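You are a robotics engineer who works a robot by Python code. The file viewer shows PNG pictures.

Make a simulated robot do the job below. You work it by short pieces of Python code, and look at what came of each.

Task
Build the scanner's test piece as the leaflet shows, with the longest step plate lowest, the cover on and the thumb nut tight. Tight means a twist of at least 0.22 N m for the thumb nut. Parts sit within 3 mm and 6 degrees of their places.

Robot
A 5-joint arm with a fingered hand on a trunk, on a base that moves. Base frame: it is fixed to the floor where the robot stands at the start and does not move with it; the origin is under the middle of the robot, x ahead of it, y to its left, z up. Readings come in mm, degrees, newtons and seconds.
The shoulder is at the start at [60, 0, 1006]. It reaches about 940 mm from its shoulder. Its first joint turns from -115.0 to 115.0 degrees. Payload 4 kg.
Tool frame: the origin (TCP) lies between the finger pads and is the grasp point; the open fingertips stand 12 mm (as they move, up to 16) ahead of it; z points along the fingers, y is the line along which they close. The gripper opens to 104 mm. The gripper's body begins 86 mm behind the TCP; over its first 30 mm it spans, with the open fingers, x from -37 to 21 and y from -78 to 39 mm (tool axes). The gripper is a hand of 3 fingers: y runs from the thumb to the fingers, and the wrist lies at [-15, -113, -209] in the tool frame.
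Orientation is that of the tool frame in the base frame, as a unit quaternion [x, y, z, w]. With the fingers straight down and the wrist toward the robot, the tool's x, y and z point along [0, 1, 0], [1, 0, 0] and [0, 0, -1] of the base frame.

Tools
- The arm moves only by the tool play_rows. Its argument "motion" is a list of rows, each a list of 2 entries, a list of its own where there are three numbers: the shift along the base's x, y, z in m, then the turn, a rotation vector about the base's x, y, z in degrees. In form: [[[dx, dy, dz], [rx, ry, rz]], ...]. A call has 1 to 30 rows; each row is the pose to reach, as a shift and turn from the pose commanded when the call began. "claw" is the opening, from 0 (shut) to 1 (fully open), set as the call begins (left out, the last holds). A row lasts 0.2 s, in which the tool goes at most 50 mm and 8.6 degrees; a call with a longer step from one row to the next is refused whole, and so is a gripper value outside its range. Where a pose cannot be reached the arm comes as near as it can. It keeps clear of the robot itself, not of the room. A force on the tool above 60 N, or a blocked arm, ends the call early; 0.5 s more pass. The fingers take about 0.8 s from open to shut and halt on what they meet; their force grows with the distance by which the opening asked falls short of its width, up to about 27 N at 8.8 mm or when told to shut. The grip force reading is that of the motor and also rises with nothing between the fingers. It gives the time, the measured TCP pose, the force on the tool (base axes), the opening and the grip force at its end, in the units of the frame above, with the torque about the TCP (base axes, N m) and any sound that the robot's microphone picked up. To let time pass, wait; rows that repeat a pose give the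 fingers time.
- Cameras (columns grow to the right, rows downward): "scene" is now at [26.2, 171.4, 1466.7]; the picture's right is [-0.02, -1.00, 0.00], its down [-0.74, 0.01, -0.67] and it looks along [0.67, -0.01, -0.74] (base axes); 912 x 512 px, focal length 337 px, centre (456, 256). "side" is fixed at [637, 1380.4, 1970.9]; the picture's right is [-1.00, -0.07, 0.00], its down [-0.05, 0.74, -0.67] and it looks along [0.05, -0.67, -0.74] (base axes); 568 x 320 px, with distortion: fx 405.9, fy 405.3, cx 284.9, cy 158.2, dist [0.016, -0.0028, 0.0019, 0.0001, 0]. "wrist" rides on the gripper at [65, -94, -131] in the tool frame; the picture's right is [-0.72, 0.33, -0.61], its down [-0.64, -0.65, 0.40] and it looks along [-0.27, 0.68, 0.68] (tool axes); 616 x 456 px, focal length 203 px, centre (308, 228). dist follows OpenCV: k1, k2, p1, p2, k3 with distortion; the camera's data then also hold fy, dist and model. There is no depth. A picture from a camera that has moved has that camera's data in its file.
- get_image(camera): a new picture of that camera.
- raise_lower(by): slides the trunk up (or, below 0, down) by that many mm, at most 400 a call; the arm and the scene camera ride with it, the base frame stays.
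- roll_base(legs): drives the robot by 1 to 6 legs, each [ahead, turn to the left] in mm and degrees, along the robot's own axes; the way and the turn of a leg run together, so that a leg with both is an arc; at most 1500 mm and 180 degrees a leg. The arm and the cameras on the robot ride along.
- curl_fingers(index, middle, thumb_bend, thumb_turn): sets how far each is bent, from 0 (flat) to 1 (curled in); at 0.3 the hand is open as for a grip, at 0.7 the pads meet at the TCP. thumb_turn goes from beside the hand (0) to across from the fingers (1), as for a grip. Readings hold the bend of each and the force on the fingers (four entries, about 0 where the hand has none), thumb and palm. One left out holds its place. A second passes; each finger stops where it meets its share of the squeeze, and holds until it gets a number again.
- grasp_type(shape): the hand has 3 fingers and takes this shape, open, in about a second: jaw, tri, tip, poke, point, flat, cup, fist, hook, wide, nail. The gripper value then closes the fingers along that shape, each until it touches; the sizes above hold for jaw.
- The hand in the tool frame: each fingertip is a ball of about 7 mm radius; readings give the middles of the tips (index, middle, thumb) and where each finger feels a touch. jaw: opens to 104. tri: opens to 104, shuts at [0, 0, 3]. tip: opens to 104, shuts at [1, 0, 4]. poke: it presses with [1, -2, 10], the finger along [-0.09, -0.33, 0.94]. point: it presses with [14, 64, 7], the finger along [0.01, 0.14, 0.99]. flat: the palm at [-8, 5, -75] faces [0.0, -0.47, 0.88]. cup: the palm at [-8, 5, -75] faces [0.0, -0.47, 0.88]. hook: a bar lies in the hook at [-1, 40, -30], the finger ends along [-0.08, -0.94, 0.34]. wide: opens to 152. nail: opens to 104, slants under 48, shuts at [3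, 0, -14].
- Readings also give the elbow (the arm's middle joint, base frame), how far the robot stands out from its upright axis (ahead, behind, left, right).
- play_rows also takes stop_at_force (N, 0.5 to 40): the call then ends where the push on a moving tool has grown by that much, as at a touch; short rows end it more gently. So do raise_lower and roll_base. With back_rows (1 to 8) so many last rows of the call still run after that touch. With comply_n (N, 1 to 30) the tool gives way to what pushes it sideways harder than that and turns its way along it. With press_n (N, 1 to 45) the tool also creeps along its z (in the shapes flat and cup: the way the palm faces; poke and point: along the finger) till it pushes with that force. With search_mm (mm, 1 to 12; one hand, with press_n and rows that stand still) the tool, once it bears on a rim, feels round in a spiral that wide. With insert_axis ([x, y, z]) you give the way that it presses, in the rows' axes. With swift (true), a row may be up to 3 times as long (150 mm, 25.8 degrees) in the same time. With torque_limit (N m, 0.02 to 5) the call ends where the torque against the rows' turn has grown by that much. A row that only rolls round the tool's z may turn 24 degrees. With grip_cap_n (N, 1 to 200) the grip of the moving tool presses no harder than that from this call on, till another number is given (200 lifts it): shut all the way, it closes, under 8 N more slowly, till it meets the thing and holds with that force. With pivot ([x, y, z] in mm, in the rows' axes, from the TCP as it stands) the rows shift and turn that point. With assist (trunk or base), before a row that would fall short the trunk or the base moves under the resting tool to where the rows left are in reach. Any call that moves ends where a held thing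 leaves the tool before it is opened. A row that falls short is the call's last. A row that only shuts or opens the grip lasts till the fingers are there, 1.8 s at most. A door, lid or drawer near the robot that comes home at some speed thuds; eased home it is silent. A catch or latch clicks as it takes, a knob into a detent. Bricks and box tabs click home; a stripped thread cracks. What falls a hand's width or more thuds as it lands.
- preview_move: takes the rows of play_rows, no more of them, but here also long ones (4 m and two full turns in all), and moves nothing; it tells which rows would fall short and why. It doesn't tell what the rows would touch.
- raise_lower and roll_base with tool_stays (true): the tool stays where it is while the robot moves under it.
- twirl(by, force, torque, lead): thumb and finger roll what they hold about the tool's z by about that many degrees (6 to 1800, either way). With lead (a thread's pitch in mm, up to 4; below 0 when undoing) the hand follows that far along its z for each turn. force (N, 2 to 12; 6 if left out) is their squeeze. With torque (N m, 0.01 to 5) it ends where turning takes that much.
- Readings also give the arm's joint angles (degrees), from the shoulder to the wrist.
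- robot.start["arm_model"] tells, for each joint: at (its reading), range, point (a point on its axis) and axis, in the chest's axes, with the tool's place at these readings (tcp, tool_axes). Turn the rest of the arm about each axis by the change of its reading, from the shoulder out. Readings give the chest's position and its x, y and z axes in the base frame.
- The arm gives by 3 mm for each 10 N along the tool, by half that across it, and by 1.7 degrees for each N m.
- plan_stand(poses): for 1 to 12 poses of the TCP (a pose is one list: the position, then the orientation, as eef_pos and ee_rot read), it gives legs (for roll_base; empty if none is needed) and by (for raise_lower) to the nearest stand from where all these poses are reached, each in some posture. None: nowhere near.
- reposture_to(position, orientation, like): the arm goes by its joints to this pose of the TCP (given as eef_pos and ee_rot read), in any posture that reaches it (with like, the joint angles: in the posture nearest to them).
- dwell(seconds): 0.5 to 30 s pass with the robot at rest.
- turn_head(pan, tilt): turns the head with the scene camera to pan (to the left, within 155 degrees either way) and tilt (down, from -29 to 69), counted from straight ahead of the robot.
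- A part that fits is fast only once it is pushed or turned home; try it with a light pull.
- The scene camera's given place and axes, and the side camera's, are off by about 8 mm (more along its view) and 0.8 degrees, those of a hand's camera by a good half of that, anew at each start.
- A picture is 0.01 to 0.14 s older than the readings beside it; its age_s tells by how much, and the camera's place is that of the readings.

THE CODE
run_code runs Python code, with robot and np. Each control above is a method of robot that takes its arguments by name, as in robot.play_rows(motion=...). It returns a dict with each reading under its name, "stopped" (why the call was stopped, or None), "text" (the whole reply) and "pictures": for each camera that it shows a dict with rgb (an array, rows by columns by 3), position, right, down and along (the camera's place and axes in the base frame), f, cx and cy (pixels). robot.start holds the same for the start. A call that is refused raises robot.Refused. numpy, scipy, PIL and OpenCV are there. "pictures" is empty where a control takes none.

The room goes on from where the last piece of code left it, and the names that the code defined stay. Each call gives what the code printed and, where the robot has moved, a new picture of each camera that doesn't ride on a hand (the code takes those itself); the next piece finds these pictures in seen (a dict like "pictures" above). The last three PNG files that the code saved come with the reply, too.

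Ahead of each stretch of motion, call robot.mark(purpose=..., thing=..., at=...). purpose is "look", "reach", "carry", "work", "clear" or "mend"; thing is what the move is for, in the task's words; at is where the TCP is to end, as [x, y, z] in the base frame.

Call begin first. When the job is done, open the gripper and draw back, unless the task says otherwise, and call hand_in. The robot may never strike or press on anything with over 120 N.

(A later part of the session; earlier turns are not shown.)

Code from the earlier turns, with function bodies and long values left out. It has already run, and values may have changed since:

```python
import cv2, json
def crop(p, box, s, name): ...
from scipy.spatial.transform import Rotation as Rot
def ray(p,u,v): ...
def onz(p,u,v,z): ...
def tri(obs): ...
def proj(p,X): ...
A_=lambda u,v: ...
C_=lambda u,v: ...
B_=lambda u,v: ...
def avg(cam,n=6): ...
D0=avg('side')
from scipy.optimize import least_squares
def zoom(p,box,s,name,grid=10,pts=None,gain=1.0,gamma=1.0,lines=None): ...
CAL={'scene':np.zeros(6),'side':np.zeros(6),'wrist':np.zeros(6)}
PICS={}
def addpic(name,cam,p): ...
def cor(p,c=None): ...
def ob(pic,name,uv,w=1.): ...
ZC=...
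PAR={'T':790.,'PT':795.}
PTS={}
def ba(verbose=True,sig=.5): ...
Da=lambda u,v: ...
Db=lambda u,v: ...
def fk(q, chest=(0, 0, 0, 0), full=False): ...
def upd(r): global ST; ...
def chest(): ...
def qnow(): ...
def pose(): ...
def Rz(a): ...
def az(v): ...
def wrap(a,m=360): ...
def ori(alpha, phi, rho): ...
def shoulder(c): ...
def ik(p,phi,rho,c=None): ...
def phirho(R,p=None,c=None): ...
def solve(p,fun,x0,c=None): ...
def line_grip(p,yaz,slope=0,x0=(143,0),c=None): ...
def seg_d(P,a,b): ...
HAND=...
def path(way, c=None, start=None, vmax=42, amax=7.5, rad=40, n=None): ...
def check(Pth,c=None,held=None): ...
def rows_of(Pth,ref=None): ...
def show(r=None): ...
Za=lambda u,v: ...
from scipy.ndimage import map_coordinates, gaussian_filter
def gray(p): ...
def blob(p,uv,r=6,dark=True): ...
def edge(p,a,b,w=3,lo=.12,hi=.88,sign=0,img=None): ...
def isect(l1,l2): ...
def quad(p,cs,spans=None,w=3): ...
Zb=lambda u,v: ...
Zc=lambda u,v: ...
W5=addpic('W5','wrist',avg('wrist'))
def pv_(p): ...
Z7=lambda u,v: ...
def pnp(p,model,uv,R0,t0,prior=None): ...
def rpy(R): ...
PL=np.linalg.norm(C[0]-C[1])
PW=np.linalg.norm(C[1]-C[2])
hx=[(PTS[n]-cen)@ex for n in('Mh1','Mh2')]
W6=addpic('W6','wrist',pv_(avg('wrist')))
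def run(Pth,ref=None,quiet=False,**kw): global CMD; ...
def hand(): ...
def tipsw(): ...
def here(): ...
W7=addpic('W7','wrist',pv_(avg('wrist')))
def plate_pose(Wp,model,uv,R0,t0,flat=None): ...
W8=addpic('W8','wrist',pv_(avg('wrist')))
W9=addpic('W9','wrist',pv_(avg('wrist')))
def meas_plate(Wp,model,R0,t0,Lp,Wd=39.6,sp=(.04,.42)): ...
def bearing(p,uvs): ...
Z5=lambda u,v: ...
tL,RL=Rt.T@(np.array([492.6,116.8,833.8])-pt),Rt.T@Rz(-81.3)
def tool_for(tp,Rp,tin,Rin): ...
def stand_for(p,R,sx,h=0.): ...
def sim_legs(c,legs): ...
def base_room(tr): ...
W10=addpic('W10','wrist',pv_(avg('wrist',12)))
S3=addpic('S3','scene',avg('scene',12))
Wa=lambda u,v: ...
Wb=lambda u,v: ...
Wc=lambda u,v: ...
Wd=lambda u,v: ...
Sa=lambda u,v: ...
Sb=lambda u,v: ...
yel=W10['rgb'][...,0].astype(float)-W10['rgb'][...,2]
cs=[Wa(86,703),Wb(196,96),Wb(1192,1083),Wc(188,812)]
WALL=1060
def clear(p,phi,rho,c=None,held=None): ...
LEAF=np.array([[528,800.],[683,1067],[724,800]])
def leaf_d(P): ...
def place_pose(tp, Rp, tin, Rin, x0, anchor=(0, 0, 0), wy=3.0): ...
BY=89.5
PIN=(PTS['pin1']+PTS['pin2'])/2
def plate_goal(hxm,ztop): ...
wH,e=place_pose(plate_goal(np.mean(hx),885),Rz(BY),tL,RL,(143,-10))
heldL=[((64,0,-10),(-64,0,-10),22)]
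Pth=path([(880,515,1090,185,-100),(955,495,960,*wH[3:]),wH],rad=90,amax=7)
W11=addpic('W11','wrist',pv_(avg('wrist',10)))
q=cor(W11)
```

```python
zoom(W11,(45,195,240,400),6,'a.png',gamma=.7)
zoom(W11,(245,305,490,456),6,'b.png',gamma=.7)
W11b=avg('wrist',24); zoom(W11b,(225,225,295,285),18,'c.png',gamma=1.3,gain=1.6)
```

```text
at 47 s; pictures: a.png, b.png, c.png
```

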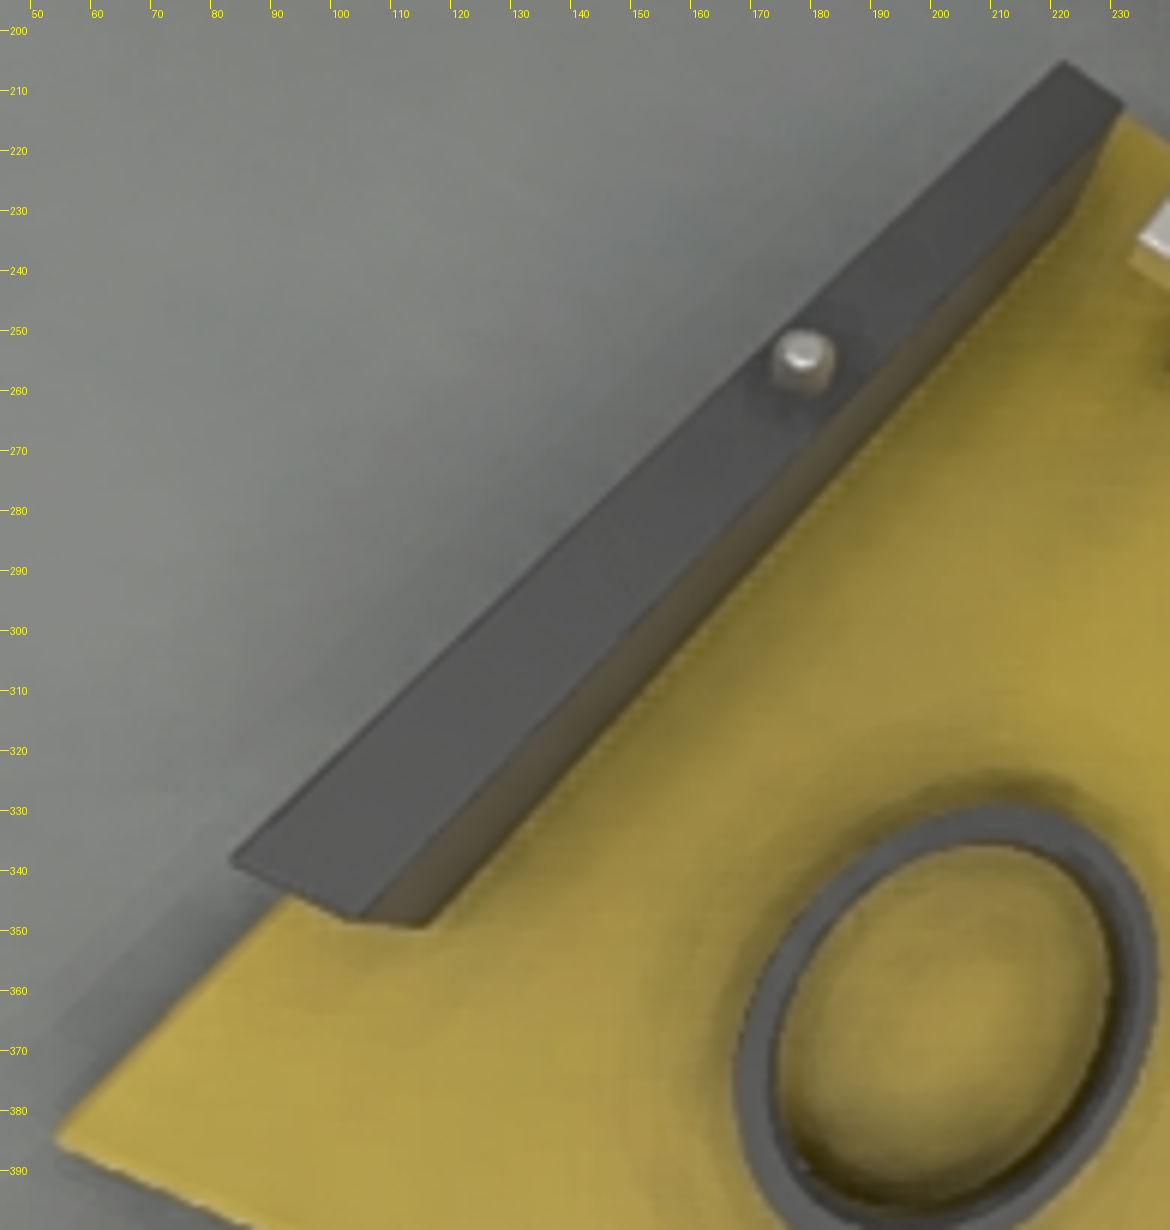

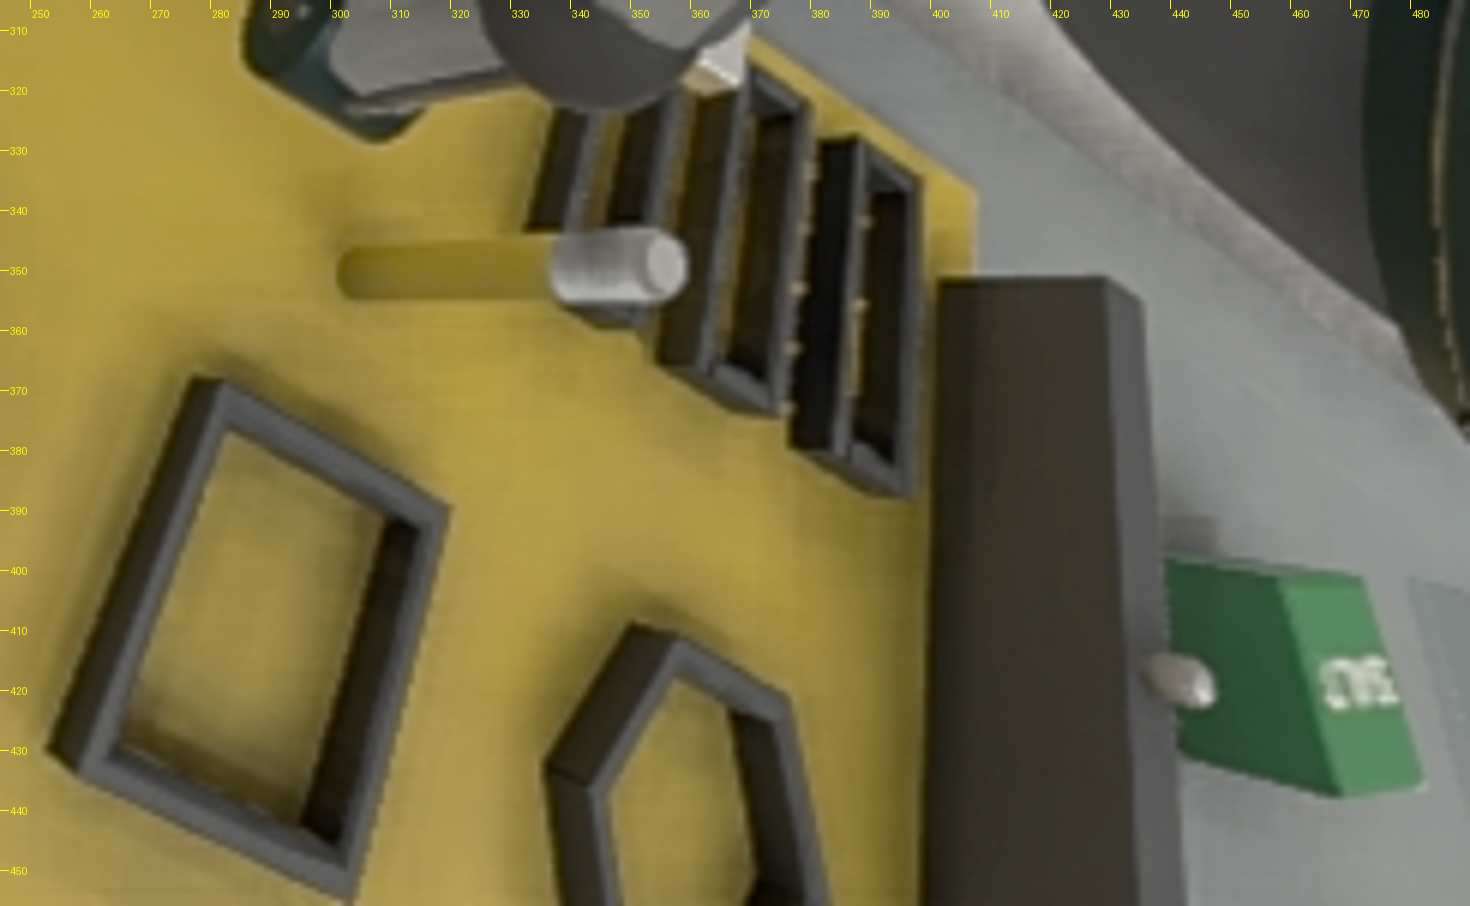

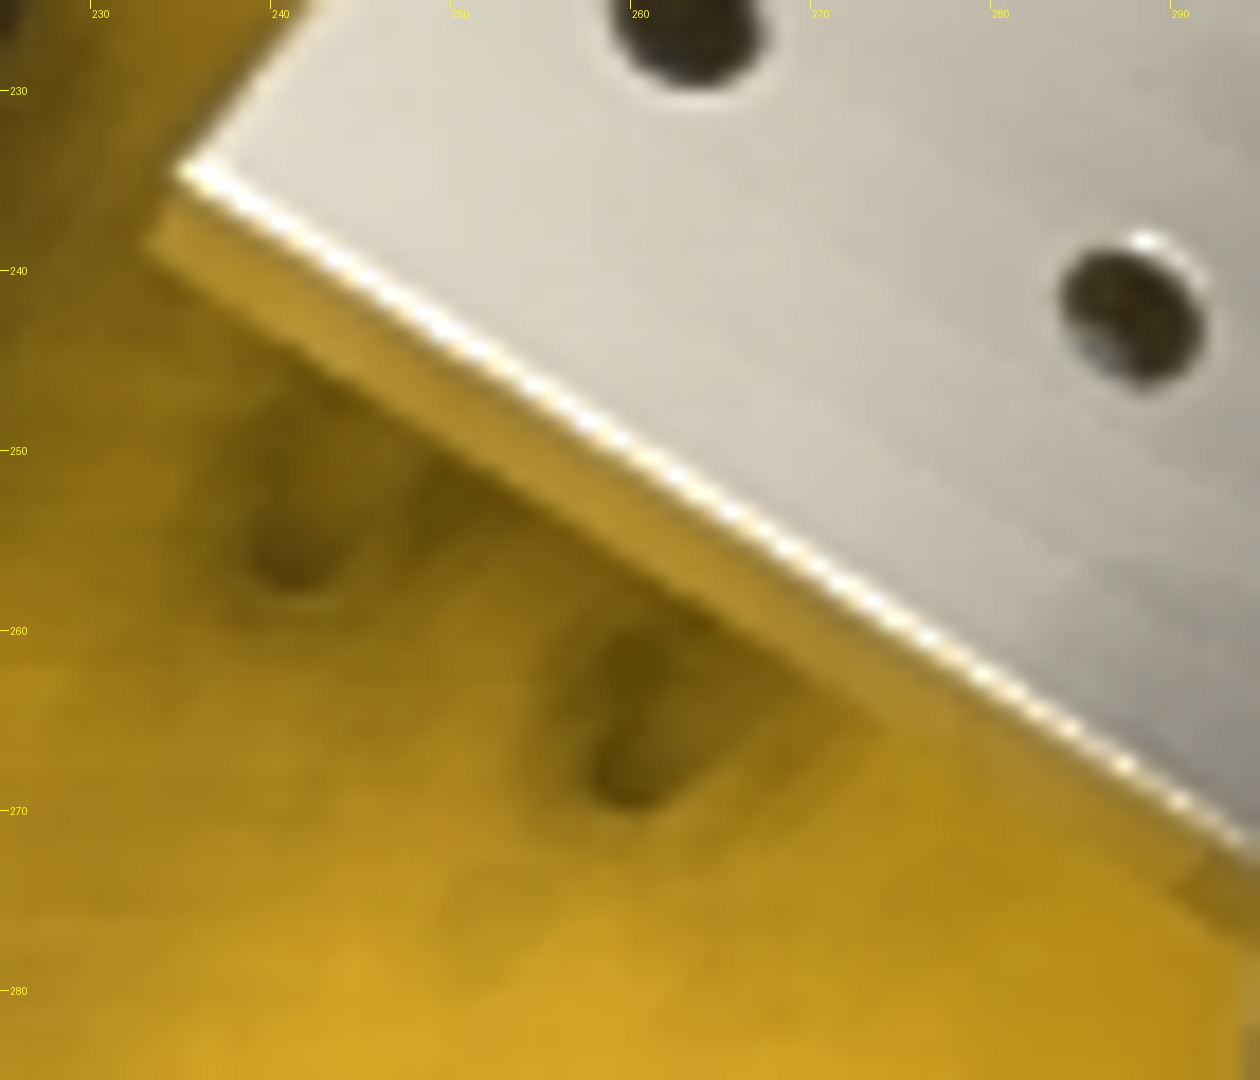

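```python
BP=dict(a=85,b=150,wx=60,wi=137,wo=147,wh=41,wp=47,sh=72,px=49.5,p1=105,p2=81,ph=34,sx=-44,sy=80,sq=21.5,kh=8,tx0=18,tx1=76,ty=-40,tp=-32,tw=10,th=10)
def bfeat(P):
    F={'BL':(P['a'],P['b'],0),'BR':(P['a'],-P['b'],0),'FL':(-P['a'],P['b'],0),'FR':(-P['a'],-P['b'],0),'stud':(0,0,P['sh']),'stud0':(0,0,0),
       'pin1':(P['px'],P['p1'],P['ph']),'pin2':(P['px'],P['p2'],P['ph']),'pin10':(P['px'],P['p1'],0),'pin20':(P['px'],P['p2'],0),
       'circle':(P['sx'],P['sy'],P['kh']),'square':(P['sx'],0,P['kh']),'hex':(P['sx'],-P['sy'],P['kh'])}
    for s,sg in (('L',1),('R',-1)):
        F['wp'+s]=(0,sg*(P['wi']+P['wo'])/2,P['wp'])
        for f,fx in(('F',-1),('B',1)):
            F['w'+s+f+'O']=(fx*P['wx'],sg*P['wo'],P['wh']); F['w'+s+f+'I']=(fx*P['wx'],sg*P['wi'],P['wh']); F['w'+s+f+'I0']=(fx*P['wx'],sg*P['wi'],0)
            F['sq'+f+s]=(P['sx']+fx*P['sq'],sg*P['sq'],P['kh']); F['sq'+f+s+'0']=(P['sx']+fx*P['sq'],sg*P['sq'],0)
            for k in range(3):
                F['t%d'%k+f+s]=(P['tx1'] if fx>0 else P['tx0'],P['ty']+k*P['tp']+sg*P['tw'],P['th']); F['t%d'%k+f+s+'0']=F['t%d'%k+f+s][:2]+(0,)
    return {k:np.array(v,float) for k,v in F.items()}
BOB={}
BOB['W10']={'BR':Wa(86,703),'FR':Wb(196,96),'FL':Wb(1192,1083),'BL':Wc(188,812),'wpR':Wa(726,286),'wpL':Wc(548,370),'pin2':Wc(127,401),'pin1':Wc(212,484),'stud':Wb(286,861),'circle':Wb(811,1022),'hex':Wb(230,448),
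 'wRFO':Wa(1102,86),'wRBO':Wa(211,526),'wRFI':Wa(1146,136),'wRBI':Wa(283,580),'wRBI0':Wa(366,638),'wRFI0':Wa(1160,208),'wLFO':Wc(762,140),'wLBO':Wc(306,700),
 'sqFR':Wb(550,578),'sqBR':Wb(341,741),'sqBL':Wb(505,898),'sqFL':Wb(702,722),
 't2BR':Wa(331,765),'t2FR':Wa(782,503),'t1BR':Wa(493,915),'t1FR':Wa(925,642),'t0BR':Wa(655,1069),'t0FR':Wa(1068,778),'t0FL':Wa(1154,859),'t0BL':Wa(751,1158),'t1BL':Wa(591,1005),'t2BL':Wa(430,855)}
Ea=lambda u,v:(45+u/6,195+v/6); Eb=lambda u,v:(245+u/6,305+v/6); Ec=lambda u,v:(225+u/18,225+v/18)
BOB['W11']={'FL':Ea(50,1140),'wLFO':Ea(229,860),'wLFI':Ea(352,922),'wLFI0':Ea(426,928),'wLBO':Ea(1063,60),'wLBI':Ea(1127,103),'wLBI0':Ea(1072,215),'wpL':Ea(802,349),
 'BR':Eb(978,191),'stud':Eb(663,264),'stud0':Eb(359,273),'wRBI0':Eb(937,279),'wRBI':Eb(1104,275),'wRBO':Eb(1143,301),'wpR':Eb(1202,689),'sqBL0':Eb(191,375),'sqBL':Eb(224,378),'sqBR':Eb(452,507),'sqFL0':Eb(46,750),'sqFL':Eb(80,773),'sqFR':Eb(352,901),
 't2BL0':Eb(820,141),'t2BL':Eb(860,135),'t2BR':Eb(923,178),'t2FL0':Eb(787,447),'t2FR':Eb(915,499),'t1FL0':Eb(656,364),'t1FR':Eb(779,418),'pin10':Ec(297,548),'pin20':Ec(637,765)}
BOB['S3']={'FL':Sa(603,528),'wpL':Sa(636,245),'stud':Sa(1047,232),'circle':Sa(806,425),'hex':Sa(1258,445),'wLBO':Sa(631,116),'wLFO':Sa(613,415),'pin10':Sa(738,203),'pin20':Sa(803,206),'stud0':Sa(1026,331)}
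BOB['D0']={'BL':Da(61,744),'FL':Da(457,762),'BR':Da(197,246),'FR':Da(542,264),'stud':Da(296,381),'wpL':Da(244,676),'wpR':Da(357,202),'pin2':Da(165,575),'pin1':Da(153,618),'wRFO':Da(481,201),'wRBO':Da(232,192),'wLFO':Da(389,692),'wLBO':Da(104,682)}
BPOSE=np.array([923.9,434.8,813.,-.5]); PE={}
def bfit(sp=1.5,sr=.2):
    global BPOSE
    ks=list(BP); pics=list(BOB); p0=np.array([BP[k] for k in ks],float)
    def f(x,split=False):
        F=bfeat(dict(zip(ks,x[4:4+len(ks)]))); E=x[4+len(ks):].reshape(-1,6); R=Rz(x[3]); r={}
        for i,pn in enumerate(pics):
            q=cor(PICS[pn],CAL[PICS[pn]['cam']]+E[i])
            for n,uv in BOB[pn].items(): r[pn,n]=(proj(q,x[:3]+R@F[n])-uv)/.35
        if split: return r
        return np.concatenate(list(r.values())+[(E/[sp,sp,sp,sr,sr,sr]).ravel(),(x[4:4+len(ks)]-p0)/20,[(x[4]-85)/.5,(x[5]-150)/.5]])
    s=least_squares(f,np.r_[BPOSE,p0,np.zeros(6*len(pics))],loss='soft_l1',f_scale=1.5); x=s.x
    BPOSE=x[:4]; BP.update(zip(ks,x[4:4+len(ks)])); PE.update(zip(pics,x[4+len(ks):].reshape(-1,6)))
    r=f(x,True); print('rms px',np.sqrt(np.mean(np.square(list(r.values()))))*.35,BPOSE,{k:round(float(v),1) for k,v in BP.items()})
    for k,v in PE.items(): print(' ',k,v)
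    print([(k,v*.35) for k,v in r.items() if np.linalg.norm(v)*.35>.9])
bfit()
```

```text
rms px 0.30581374161695596 [925.43 433.68 812.89  -0.42] {'a': 85.1, 'b': 149.8, 'wx': 59.9, 'wi': 136.8, 'wo': 148.1, 'wh': 38.9, 'wp': 47.9, 'sh': 74.3, 'px': 48.0, 'p1': 106.3, 'p2': 82.3, 'ph': 33.8, 'sx': -44.9, 'sy': 79.8, 'sq': 21.3, 'kh': 11.1, 'tx0': 12.9, 'tx1': 71.4, 'ty': -39.7, 'tp': -34.2, 'tw': 10.2, 'th': 11.2}
  W10 [-0.47 -0.34 -1.44  0.04 -0.07 -0.01]
  W11 [-1.61  1.   -0.38  0.06  0.02  0.08]
  S3 [ 0.03 -0.31 -0.05  0.03 -0.02 -0.17]
  D0 [-0.23  0.19  0.14  0.01 -0.02  0.14]
[(('W10', 'circle'), array([ 0.44, -1.02])), (('W10', 'wRBI'), array([-1.24, -0.02])), (('D0', 'wLFO'), array([-0.45,  1.39]))]
at 47 s; pictures: none, as the robot has not moved
```

```python
from matplotlib.path import Path as MPath
```

```text
Traceback (most recent call last):
  File "code32", line 2, in <module>
    from matplotlib.path import Path as MPath
ModuleNotFoundError: No module named 'matplotlib'
at 47 s; pictures: none, as the robot has not moved
```

```python
def projv(q,X):
    X=np.atleast_2d(X)-q['position']; z=X@q['along']; return np.c_[q['cx']+q['f']*(X@q['right'])/z,q['cy']+q['f']*(X@q['down'])/z]
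HMASK=np.array([(311,238),(316,220),(340,190),(375,175),(616,175),(616,456),(470,456),(470,340),(395,292),(362,318),(345,327),(320,326),(308,333),(280,318),(282,300),(292,288),(294,270),(316,270),(320,286),(328,280),(331,250),(320,250)],np.float32)
def inpoly(poly,uv): return np.array([cv2.pointPolygonTest(np.asarray(poly,np.float32),(float(a),float(b)),False)>=0 for a,b in uv])
def curve(a,b,step=2.5,lo=.06,hi=.94):
    a=np.array(a,float); b=np.array(b,float); n=max(3,int(np.linalg.norm(b-a)/step)); k=np.linspace(lo,hi,n)[:,None]; return np.c_[a+(b-a)*k,np.tile((b-a)/np.linalg.norm(b-a),(n,1))]
def ring(c,r,n=24,a0=0,a1=360):
    a=np.radians(np.linspace(a0,a1,n,endpoint=False)); return np.c_[c[0]+r*np.cos(a),c[1]+r*np.sin(a),np.full(n,c[2]),-np.sin(a),np.cos(a),np.zeros(n)]
def efit(p,M,t0,R0,dof=(1,1,1,0,0,1),ws=(6,3,1.6,1.6),masks=(),pts=None,sig=None,hand=True,gmin=1.0,ref=None):
    # M: rows of point and tangent in the thing's frame. Returns place, turn, rms, the edge points found
    q=cor(p); img=gaussian_filter(p['rgb'].astype(float),(.5,.5,0)); t,R=np.array(t0,float),np.array(R0); dof=np.array(dof,bool); tr,Rr=(t.copy(),R.copy()) if ref is None else ref
    for w in ws:
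        U=projv(q,M[:,:3]@R.T+t); T_=projv(q,(M[:,:3]+.5*M[:,3:6])@R.T+t)-U; T_/=np.linalg.norm(T_,axis=1)[:,None]; N=np.c_[-T_[:,1],T_[:,0]]
        ok=(U[:,0]>w+2)&(U[:,0]<img.shape[1]-w-2)&(U[:,1]>w+2)&(U[:,1]<img.shape[0]-w-2)&(((M[:,:3]@R.T+t)-q['position'])@q['along']>20)
        for m in list(masks)+([HMASK] if hand else []): ok&=~inpoly(m,U)
        s=np.arange(-w-1,w+1.01,.2); Q=U[:,None]+s[None,:,None]*N[:,None]-.5
        V=np.stack([np.mean([map_coordinates(img[...,c],[Q[...,1]+k*T_[:,None,1],Q[...,0]+k*T_[:,None,0]],order=1) for k in(-.8,0,.8)],0) for c in range(3)],-1)
        G=np.linalg.norm(np.gradient(gaussian_filter(V,(0,2,0)),axis=1),axis=2)/.2; Gi=G*(np.abs(s)<=w)*np.exp(-.5*(s/(1.2*w))**2); i=Gi.argmax(1); g=G[np.arange(len(G)),i]
        wt=np.clip(G-.7*g[:,None],0,None)*(np.abs(s[None]-s[i][:,None])<1.1); off=(wt*s).sum(1)/np.maximum(wt.sum(1),1e-9); ok&=g>gmin*2
        E=U+off[:,None]*N; Mo,Eo,No=M[ok],E[ok],N[ok]
        def un(x):
            v=np.zeros(6); v[dof]=x; return t+v[:3],Rot.from_rotvec(np.radians(v[3:])).as_matrix()@R
        def f(x):
            tt,RR=un(x); r=[((projv(q,Mo[:,:3]@RR.T+tt)-Eo)*No).sum(1)]
            if pts is not None: r.append(3*(projv(q,np.array(pts[0])@RR.T+tt)-np.array(pts[1])).ravel())
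            if sig is not None: r.append(np.r_[tt-tr,np.degrees(Rot.from_matrix(RR@Rr.T).as_rotvec())]/np.array(sig))
            return np.concatenate(r)
        so=least_squares(f,np.zeros(dof.sum()),loss='cauchy',f_scale=max(.3,w/5)); t,R=un(so.x)
    e=so.fun[:ok.sum()]; return t,R,(round(float(np.median(np.abs(e))),2),int(ok.sum())),Eo
def base_model():
    F=bfeat(BP); S=[('wLFO','wLBO'),('wLFI0','wLBI0'),('wLBO','wLBI'),('wLFO','wLFI'),('FL','FR'),('sqFL','sqFR'),('sqFL0','sqBL0'),('sqBL','sqBR'),('sqBR','sqFR'),('wRFI0','wRBI0'),('wRBI0','wRBI'),('wRFO','wRBO'),('wLFI','wLFI0')]
    return np.vstack([curve(F[a],F[b],4) for a,b in S]+[curve(F['FL'],F['FL']+[22,0,0],3)])
def plate_model(Lp,Wd=PW): 
    c=[(-Lp/2,Wd/2,0),(Lp/2,Wd/2,0),(Lp/2,-Wd/2,0),(-Lp/2,-Wd/2,0)]; return np.vstack([curve(c[i],c[(i+1)%4],1.5,.03,.97) for i in range(4)]),np.array(c)
HO=np.array([PL/2-hx[0],PL/2-hx[1]]); print(HO)
def fit_plate(p,Lp,t0,R0,flat=False,ws=(4,2,1.5),sig=(30,30,3,4,4,30),hand=True):
    q=cor(p); M,c=plate_model(Lp); hm=np.array([(Lp/2-h,0,0) for h in HO]); uv=projv(q,hm@R0.T+t0)
    vis=~inpoly(HMASK,uv) if hand else np.ones(2,bool); rad=max(4,int(round(5.2*q['f']/((t0-q['position'])@q['along']))))
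    hs=np.array([blob(p,u,rad)[0] for u in uv[vis]]); t1=t0
    if len(hs): t1=t0+np.mean([onz(q,*h,(t0+R0@m)[2])-(t0+R0@m) for h,m in zip(hs,hm[vis])],0)
    return efit(p,M,t1,R0,dof=(1,1,0,0,0,1) if flat else (1,)*6,ws=ws,pts=(hm[vis],hs) if len(hs) else None,sig=sig,hand=hand,ref=(t0,R0))
def held_pose(tin,Rin):
    p,R=pose(); return p+R@tin,R@Rin
def fit_base(p,masks=(),ws=(8,4,2,1.6)):
    return efit(p,base_model(),BPOSE[:3],Rz(BPOSE[3]),ws=ws,masks=masks)
def plate_mask(p,t,R,Lp):
    c=plate_model(Lp+6,PW+6)[1]; return cv2.convexHull(projv(cor(p),np.vstack([c,c-[0,0,9]])@R.T+t).astype(np.float32))[:,0]
def vs_pins(p,Lp,tin,Rin,name='a.png'):
    t0,R0=held_pose(tin,Rin); t,R,e,E=fit_plate(p,Lp,t0,R0); tb,Rb,eb,Eb_=fit_base(p,[plate_mask(p,t,R,Lp)]); F=bfeat(BP)
    pins=np.array([tb+Rb@F[n] for n in('pin1','pin2')]); hb=np.array([t+R@[Lp/2-h,0,-8] for h in HO])
    print('plate',t,rpy(R),e,'base',tb,az(Rb[:,0]),eb); print('pin top - hole bottom',pins-hb,'yaw off',wrap(az(Rb[:,1])-az(R[:,0])))
    zoom(p,(45,170,460,456),3.2,name,grid=0,gamma=.75,pts=list(E[::3])+list(Eb_[::2])+list(projv(cor(p),np.array([tb+Rb@F[n] for n in('pin1','pin2','pin10','pin20')]))))
    pt,Rt=pose(); return Rt.T@(t-pt),Rt.T@R,tb,Rb
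tL2,RL2,tb,Rb=vs_pins(W11,PL,tL,RL); print(tL2,tL)
```

```text
[12.96 36.9 ]
plate [972.16 489.09 886.7 ] [90.18 -2.52 -0.96] (0.04, 100) base [926.68 432.84 814.1 ] -0.3731577891490418 (0.25, 198)
pin top - hole bottom [[  3.2   -0.68 -28.61]
 [  2.97  -0.7  -29.66]] yaw off -0.551948854864122
[ -0.54  -0.24 -12.86] [ -0.11  -0.67 -13.09]
at 47 s; pictures: a.png
```

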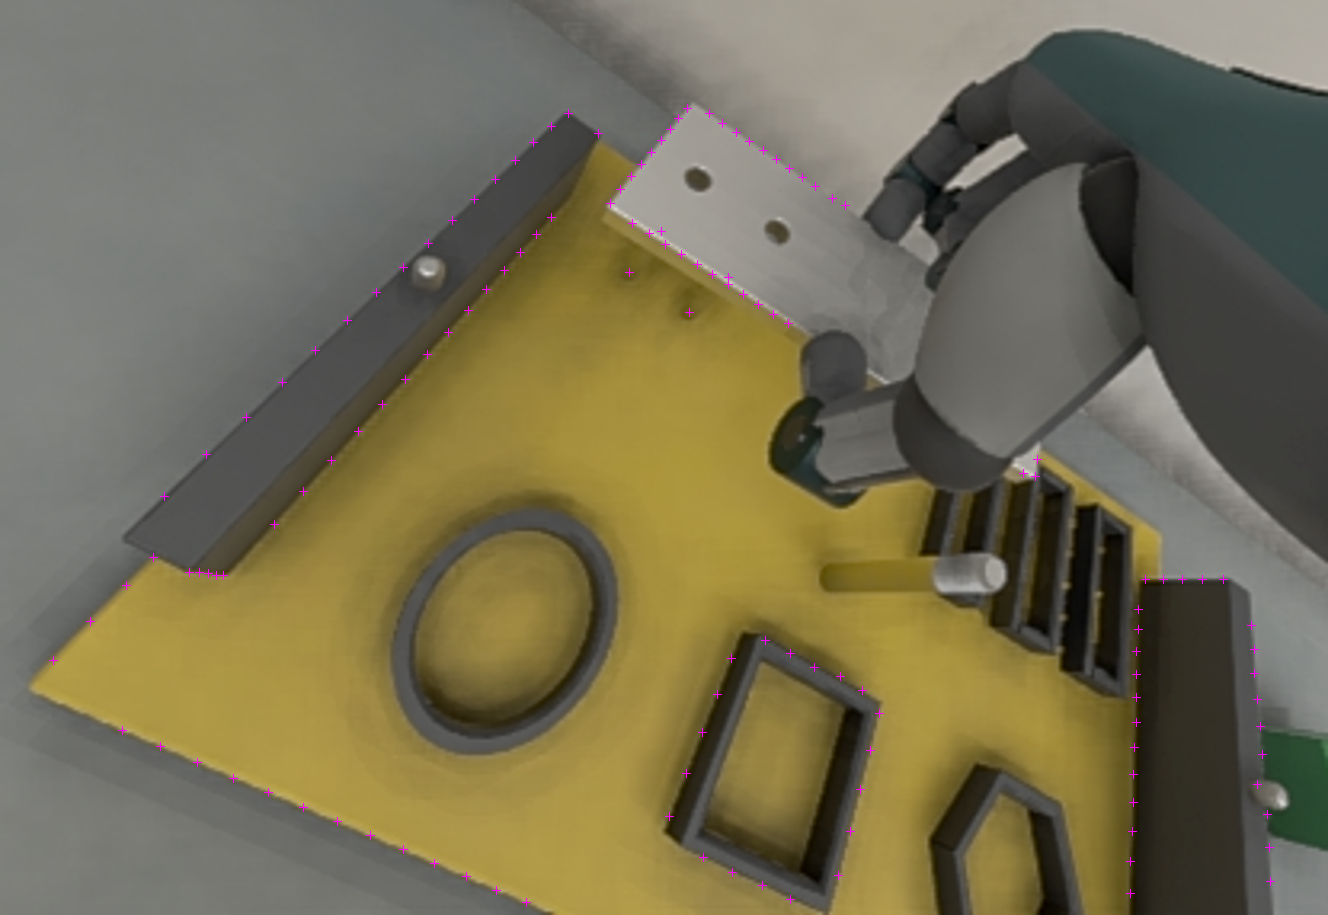

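```python
def aim_plate(Lp,tin,Rin,tb,Rb,gap,wy=3.):
    F=bfeat(BP); pm=tb+Rb@((F['pin1']+F['pin2'])/2); anchor=np.array([Lp/2-HO.mean(),0,-8]); Rp=Rz(az(Rb[:,1]))
    w,e=place_pose(pm+[0,0,gap]-Rp@anchor,Rp,tin,Rin,here()[3:],anchor,wy); print('aim',w,'turn left over',e); return w
wA=aim_plate(PL,tL2,RL2,tb,Rb,4)
w0=here(); r=run([w0+(wA-w0)*[min(1,k*1.6),min(1,k*1.6),k,min(1,k*1.6),min(1,k*1.6)] for k in (.25,.6,.85,.97,1,1)])
W12=addpic('W12','wrist',pv_(avg('wrist',10)))
tL2,RL2,tb,Rb=vs_pins(W12,PL,tL2,RL2)
```

```text
aim [974.58 490.53 848.69 144.87  12.79] turn left over [-2.24 -0.32 -0.17]
t 48.5 p [974.7 488.8 849.2] yaz -1.4 slopes x 7.4 y -2.4 q [ -5.2  75.5  92.4 -23.2  12.8] F [-0.2, 0.7, -1.5] w 33.0 g 11.7 stop None 
  off command [ 0.12 -1.73  0.51] [ 0.11 -0.16 -0.11]
plate [974.2  488.96 862.12] [89.32 -2.19 -0.51] (0.04, 101) base [926.79 432.99 813.23] -0.4568469518409934 (0.25, 178)
pin top - hole bottom [[ 0.73 -0.53 -5.18]
 [ 0.82 -0.54 -6.1 ]] yaw off 0.2254467167138614
at 49 s; pictures: scene, side, a.png
```

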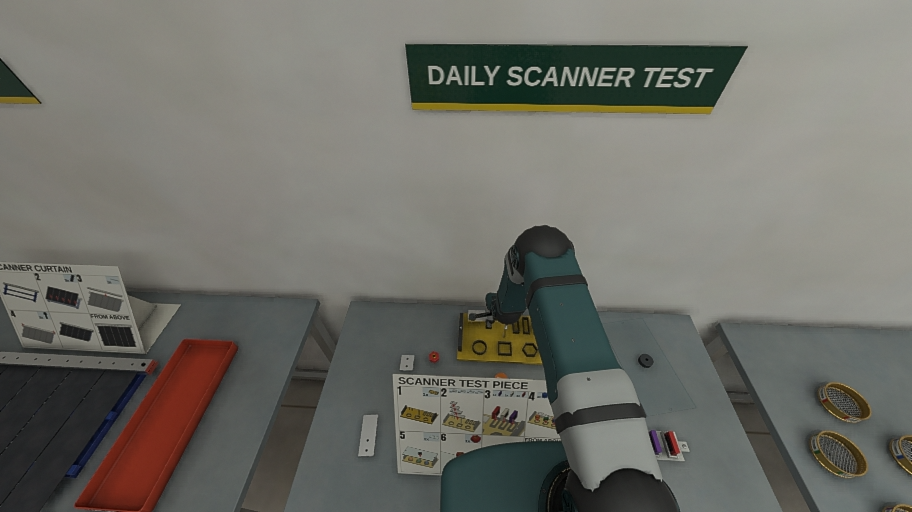

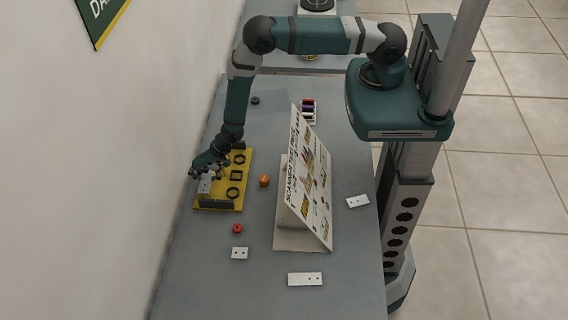

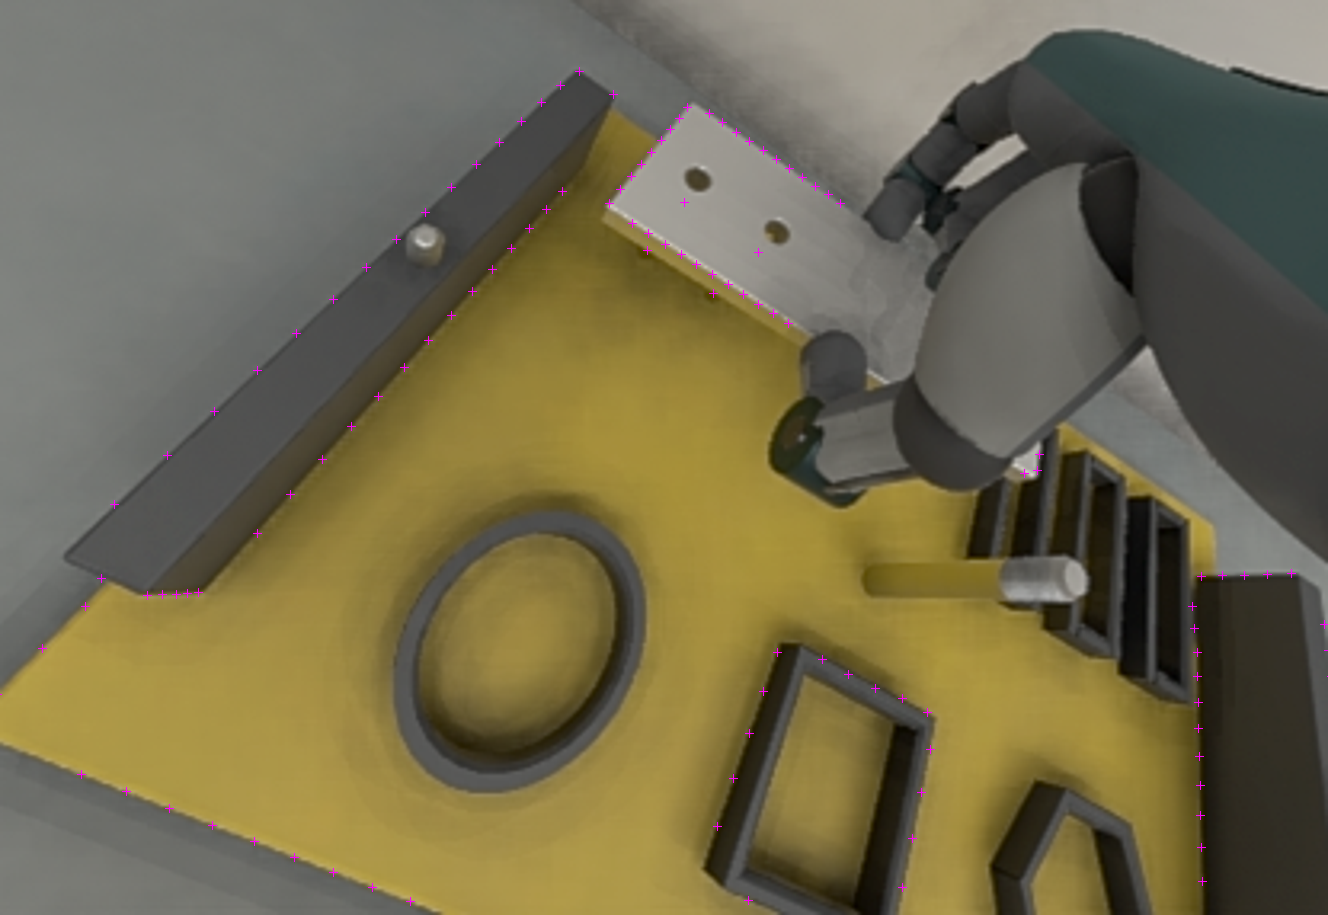

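```python
w0=here()+[.6,-.4,0,0,0]
r=run([w0-[0,0,dz,0,0] for dz in (2,4,6,8,10,12,14,16,18)],stop_at_force=4); hand()
W13=addpic('W13','wrist',pv_(avg('wrist',6)))
tL2,RL2,tb,Rb=vs_pins(W13,PL,tL2,RL2)
zoom(W13,(215,185,335,290),10,'b.png',gamma=.8)
```

```text
t 50.8 p [975.7 488.7 833.6] yaz -1.4 slopes x 7.3 y -2.4 q [ -5.2  78.3  89.9 -23.5  12.8] F [-0.2, -2.0, 2.0] w 33.0 g 12.3 stop None 
  off command [ 0.52 -1.43  2.91] [-0.06 -0.16 -0.08]
  shape nail bend [0.68, 1.0, 0.47, 1.0] ff [11.3, 0.0, 0.1, 0.1, 12.4, 0.1] tips [[1.7, 23.8, -12.2], [-9.3, -1.6, -59.1], [1.0, -26.0, -15.1]] ['touch: [[-1.5, 18.8, -10.0], -, [-1.8, -21.2, -8.5]]']
plate [971.47 486.23 854.38] [89.98  5.08 -3.73] (0.45, 92) base [926.32 433.31 814.71] -0.4781389282272988 (0.28, 150)
pin top - hole bottom [[ 3.16  1.66 -2.44]
 [ 2.96  1.57 -0.32]] yaw off -0.4564439108953593
at 51 s; pictures: scene, side, a.png, b.png
```

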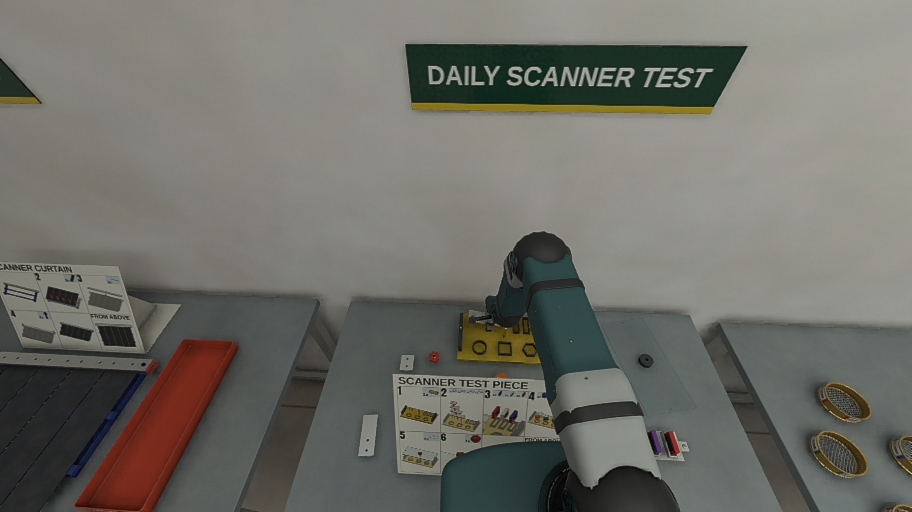

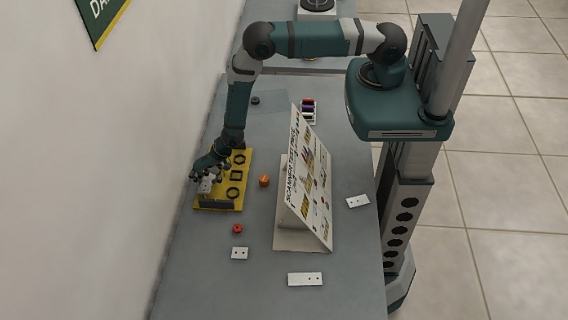

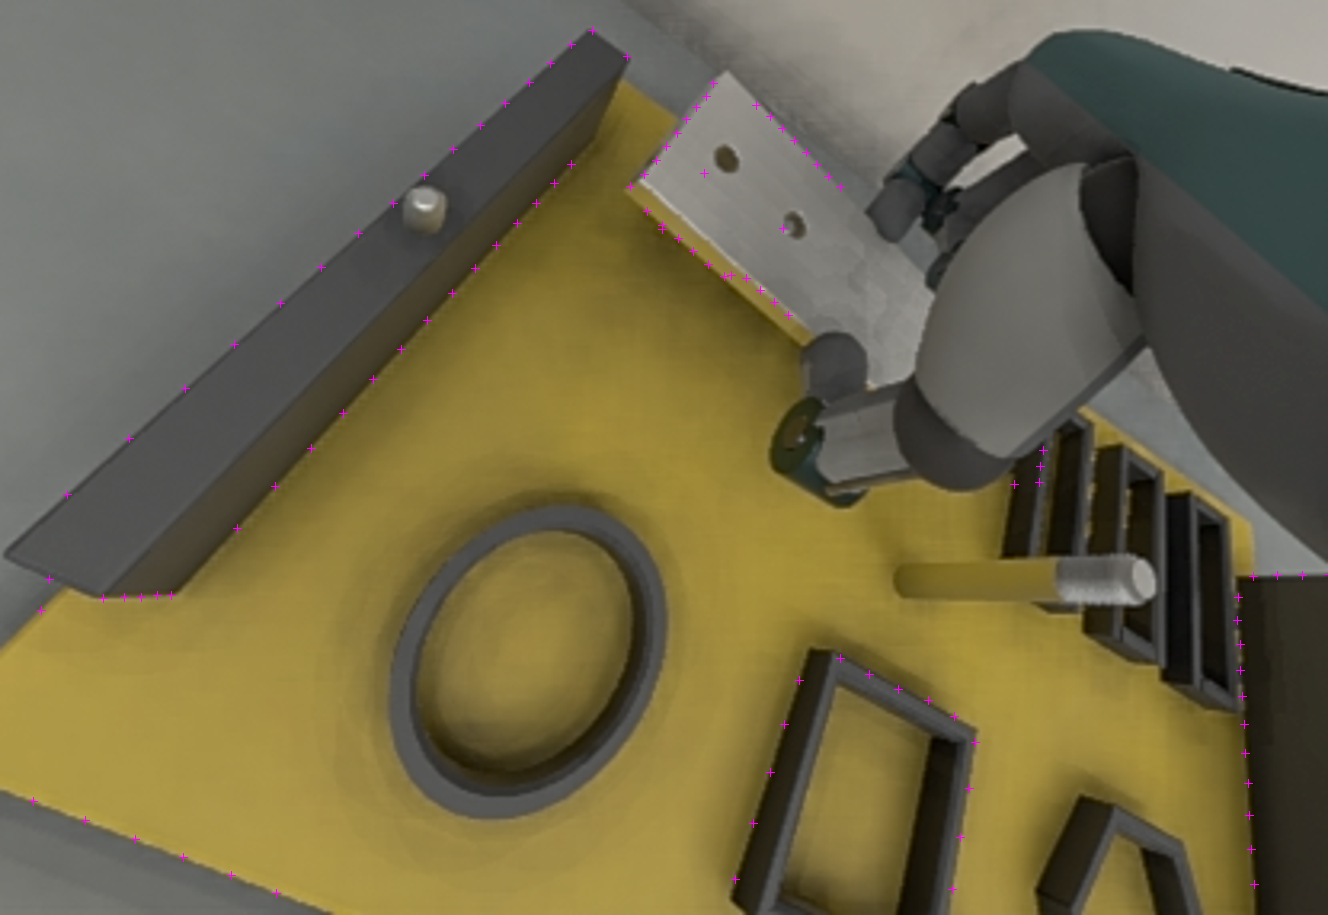

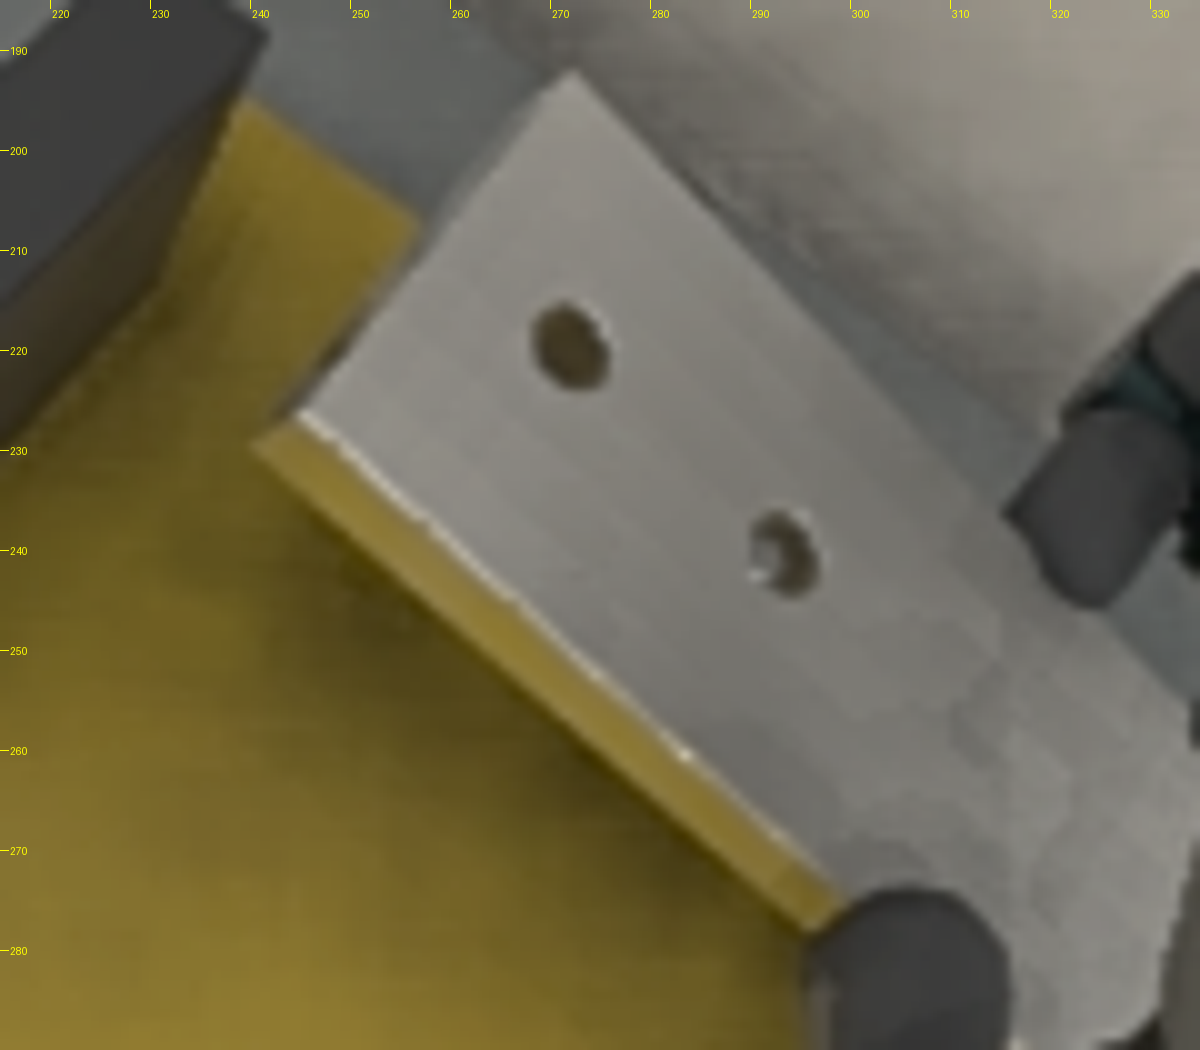

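```python
Zp=lambda u,v:np.array((215+u/10,185+v/10))
l0=edge(W13,Zp(298,413),Zp(840,900),1.5,sign=0); l2=edge(W13,Zp(576,68),Zp(1000,500),2)
print(l0[:2],l2[:2])
uv=[blob(W13,Zp(570,347),7)[0],Zp(784,554),Zp(295,412),Zp(574,66),Zp(249,445)]
mod=[(hx[0],0,0),(hx[1],0,0),(PL/2,PW/2,0),(PL/2,-PW/2,0),(PL/2,PW/2,-8)]
t0,R0=held_pose(tL,RL)
t,R,e=pnp(W13,mod,uv,R0,t0,lambda t,R:(t-t0)/2.); print(t,rpy(R),e,t0)
M=np.vstack([curve((-5,PW/2,-8),(PL/2,PW/2,-8),1.5),curve((5,-PW/2,0),(PL/2,-PW/2,0),1.5)])
t,R,e,E=efit(W13,M,t,R,dof=(1,)*6,ws=(1.5,1.5),pts=(mod,uv),sig=(3,3,3,10,10,10),ref=(t0,R)); print(t,rpy(R),e)
tb,Rb,eb,_=fit_base(W13,[plate_mask(W13,t,R,PL)]); F=bfeat(BP); print(tb,eb)
for n,h in zip(('pin1','pin2'),hx): print(n,'in plate frame, from hole top',R.T@(tb+Rb@F[n]-t)-[h,0,0])
print(pose()[0],W13['position']-pose()[1]@np.array([65,-94,-131]))
for Wp in (W5,W6,W7,W8,W9,W10,W11,W12,W13): print(Wp['tool'][1].T@(Wp['position']-Wp['tool'][0]))
```

```text
(array([271.9 , 250.98]), array([0.75, 0.67])) (array([293.27, 213.92]), array([0.69, 0.72]))
[975.18 487.62 846.1 ] [89.56 13.71 -2.62] [ 0.22 -0.21  0.29 -0.25  0.09  0.13  0.06  0.32 -0.44 -0.02 -0.17  0.34 -0.24] [975.52 486.94 846.59]
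[975.23 487.57 845.33] [89.11 13.6  -2.15] (0.04, 72)
[926.32 433.31 814.71] (0.28, 150)
pin1 in plate frame, from hole top [ 0.11  1.21 -9.02]
pin2 in plate frame, from hole top [ 0.78  0.82 -3.4 ]
[975.7 488.7 833.6] [974.74 489.57 833.67]
[  64.73  -94.05 -131.33]
[  64.26  -93.83 -133.88]
[  64.43  -93.69 -133.88]
[  64.86  -93.3  -131.16]
[  64.78  -95.66 -130.97]
[  63.56  -92.58 -131.64]
[  64.01  -93.44 -130.11]
[  66.37  -93.77 -130.16]
[  65.84  -94.99 -130.92]
at 51 s; pictures: none, as the robot has not moved
```

```python
w0=here(); goal=np.array([962,668,796.])
robot.mark(purpose='mend',thing='longest step plate',at=list(goal))
xs=solve(goal,lambda R:[R[2,1]+.02,R[2,0]-np.sin(np.radians(7.3))],w0[3:])
Pth=path([w0+[0,0,22,0,0],w0+[-3,25,58,0,0],(*goal[:2],892,*xs),(*goal[:2],820,*xs)],rad=[12,30,35],vmax=30); check(Pth,held=heldL)
r=run(np.vstack([[w0+[0,0,3,0,0],w0+[0,0,8,0,0]],Pth[1:] if Pth[0][2]<w0[2]+9 else Pth])); hand()
r=run([(*goal[:2],z,*xs) for z in np.arange(816,790,-3.)],stop_at_force=7); hand()
W14=addpic('W14','wrist',pv_(avg('wrist',6)))
zoom(W14,(190,180,380,350),6,'a.png',gamma=.8)
```

```text
rows 11 all reachable True least room (17, 'fing_wall') at [975.34 489.81 846.23 144.82  12.75] end q [-22.42  83.73  77.14 -17.35  12.34]
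t 53.7 p [963.3 669.7 820.3] yaz 16.0 slopes x 7.4 y -1.3 q [-22.4  83.4  77.4 -17.2  12.5] F [0.0, 0.0, -0.4] w 33.2 g 12.3 stop None 
  off command [1.3 1.7 0.3] [ 0.05  0.13 -0.12]
  shape nail bend [0.68, 1.0, 0.47, 1.0] ff [10.1, 0.0, 0.0, 0.1, 10.6, 0.1] tips [[1.7, 23.8, -12.2], [-9.3, -1.6, -59.1], [1.0, -26.0, -15.1]] ['touch: [[-1.2, 18.8, -10.6], -, [-2.2, -20.5, -7.9]]']
t 56.3 p [961.2 667.3 796. ] yaz 16.0 slopes x 7.4 y -1.3 q [-22.3  87.6  73.1 -17.1  12.5] F [0.2, -0.3, 1.0] w 33.6 g 11.8 stop stopped in row 9: the force on the tool changed by as much as was asked; the commanded pose now lies on the row's line, as far along as the tool got 
  off command [-0.8 -0.7  0. ] [ 0.05  0.13 -0.13]
  shape nail bend [0.68, 1.0, 0.48, 1.0] ff [11.2, 0.1, 0.0, 0.1, 12.3, 0.0] tips [[1.6, 23.6, -13.0], [-9.3, -1.6, -59.1], [1.0, -26.0, -15.1]] ['touch: [[-0.4, 20.3, -10.5], -, [-0.8, -20.5, -8.7]]']
at 56 s; pictures: scene, side, a.png
```

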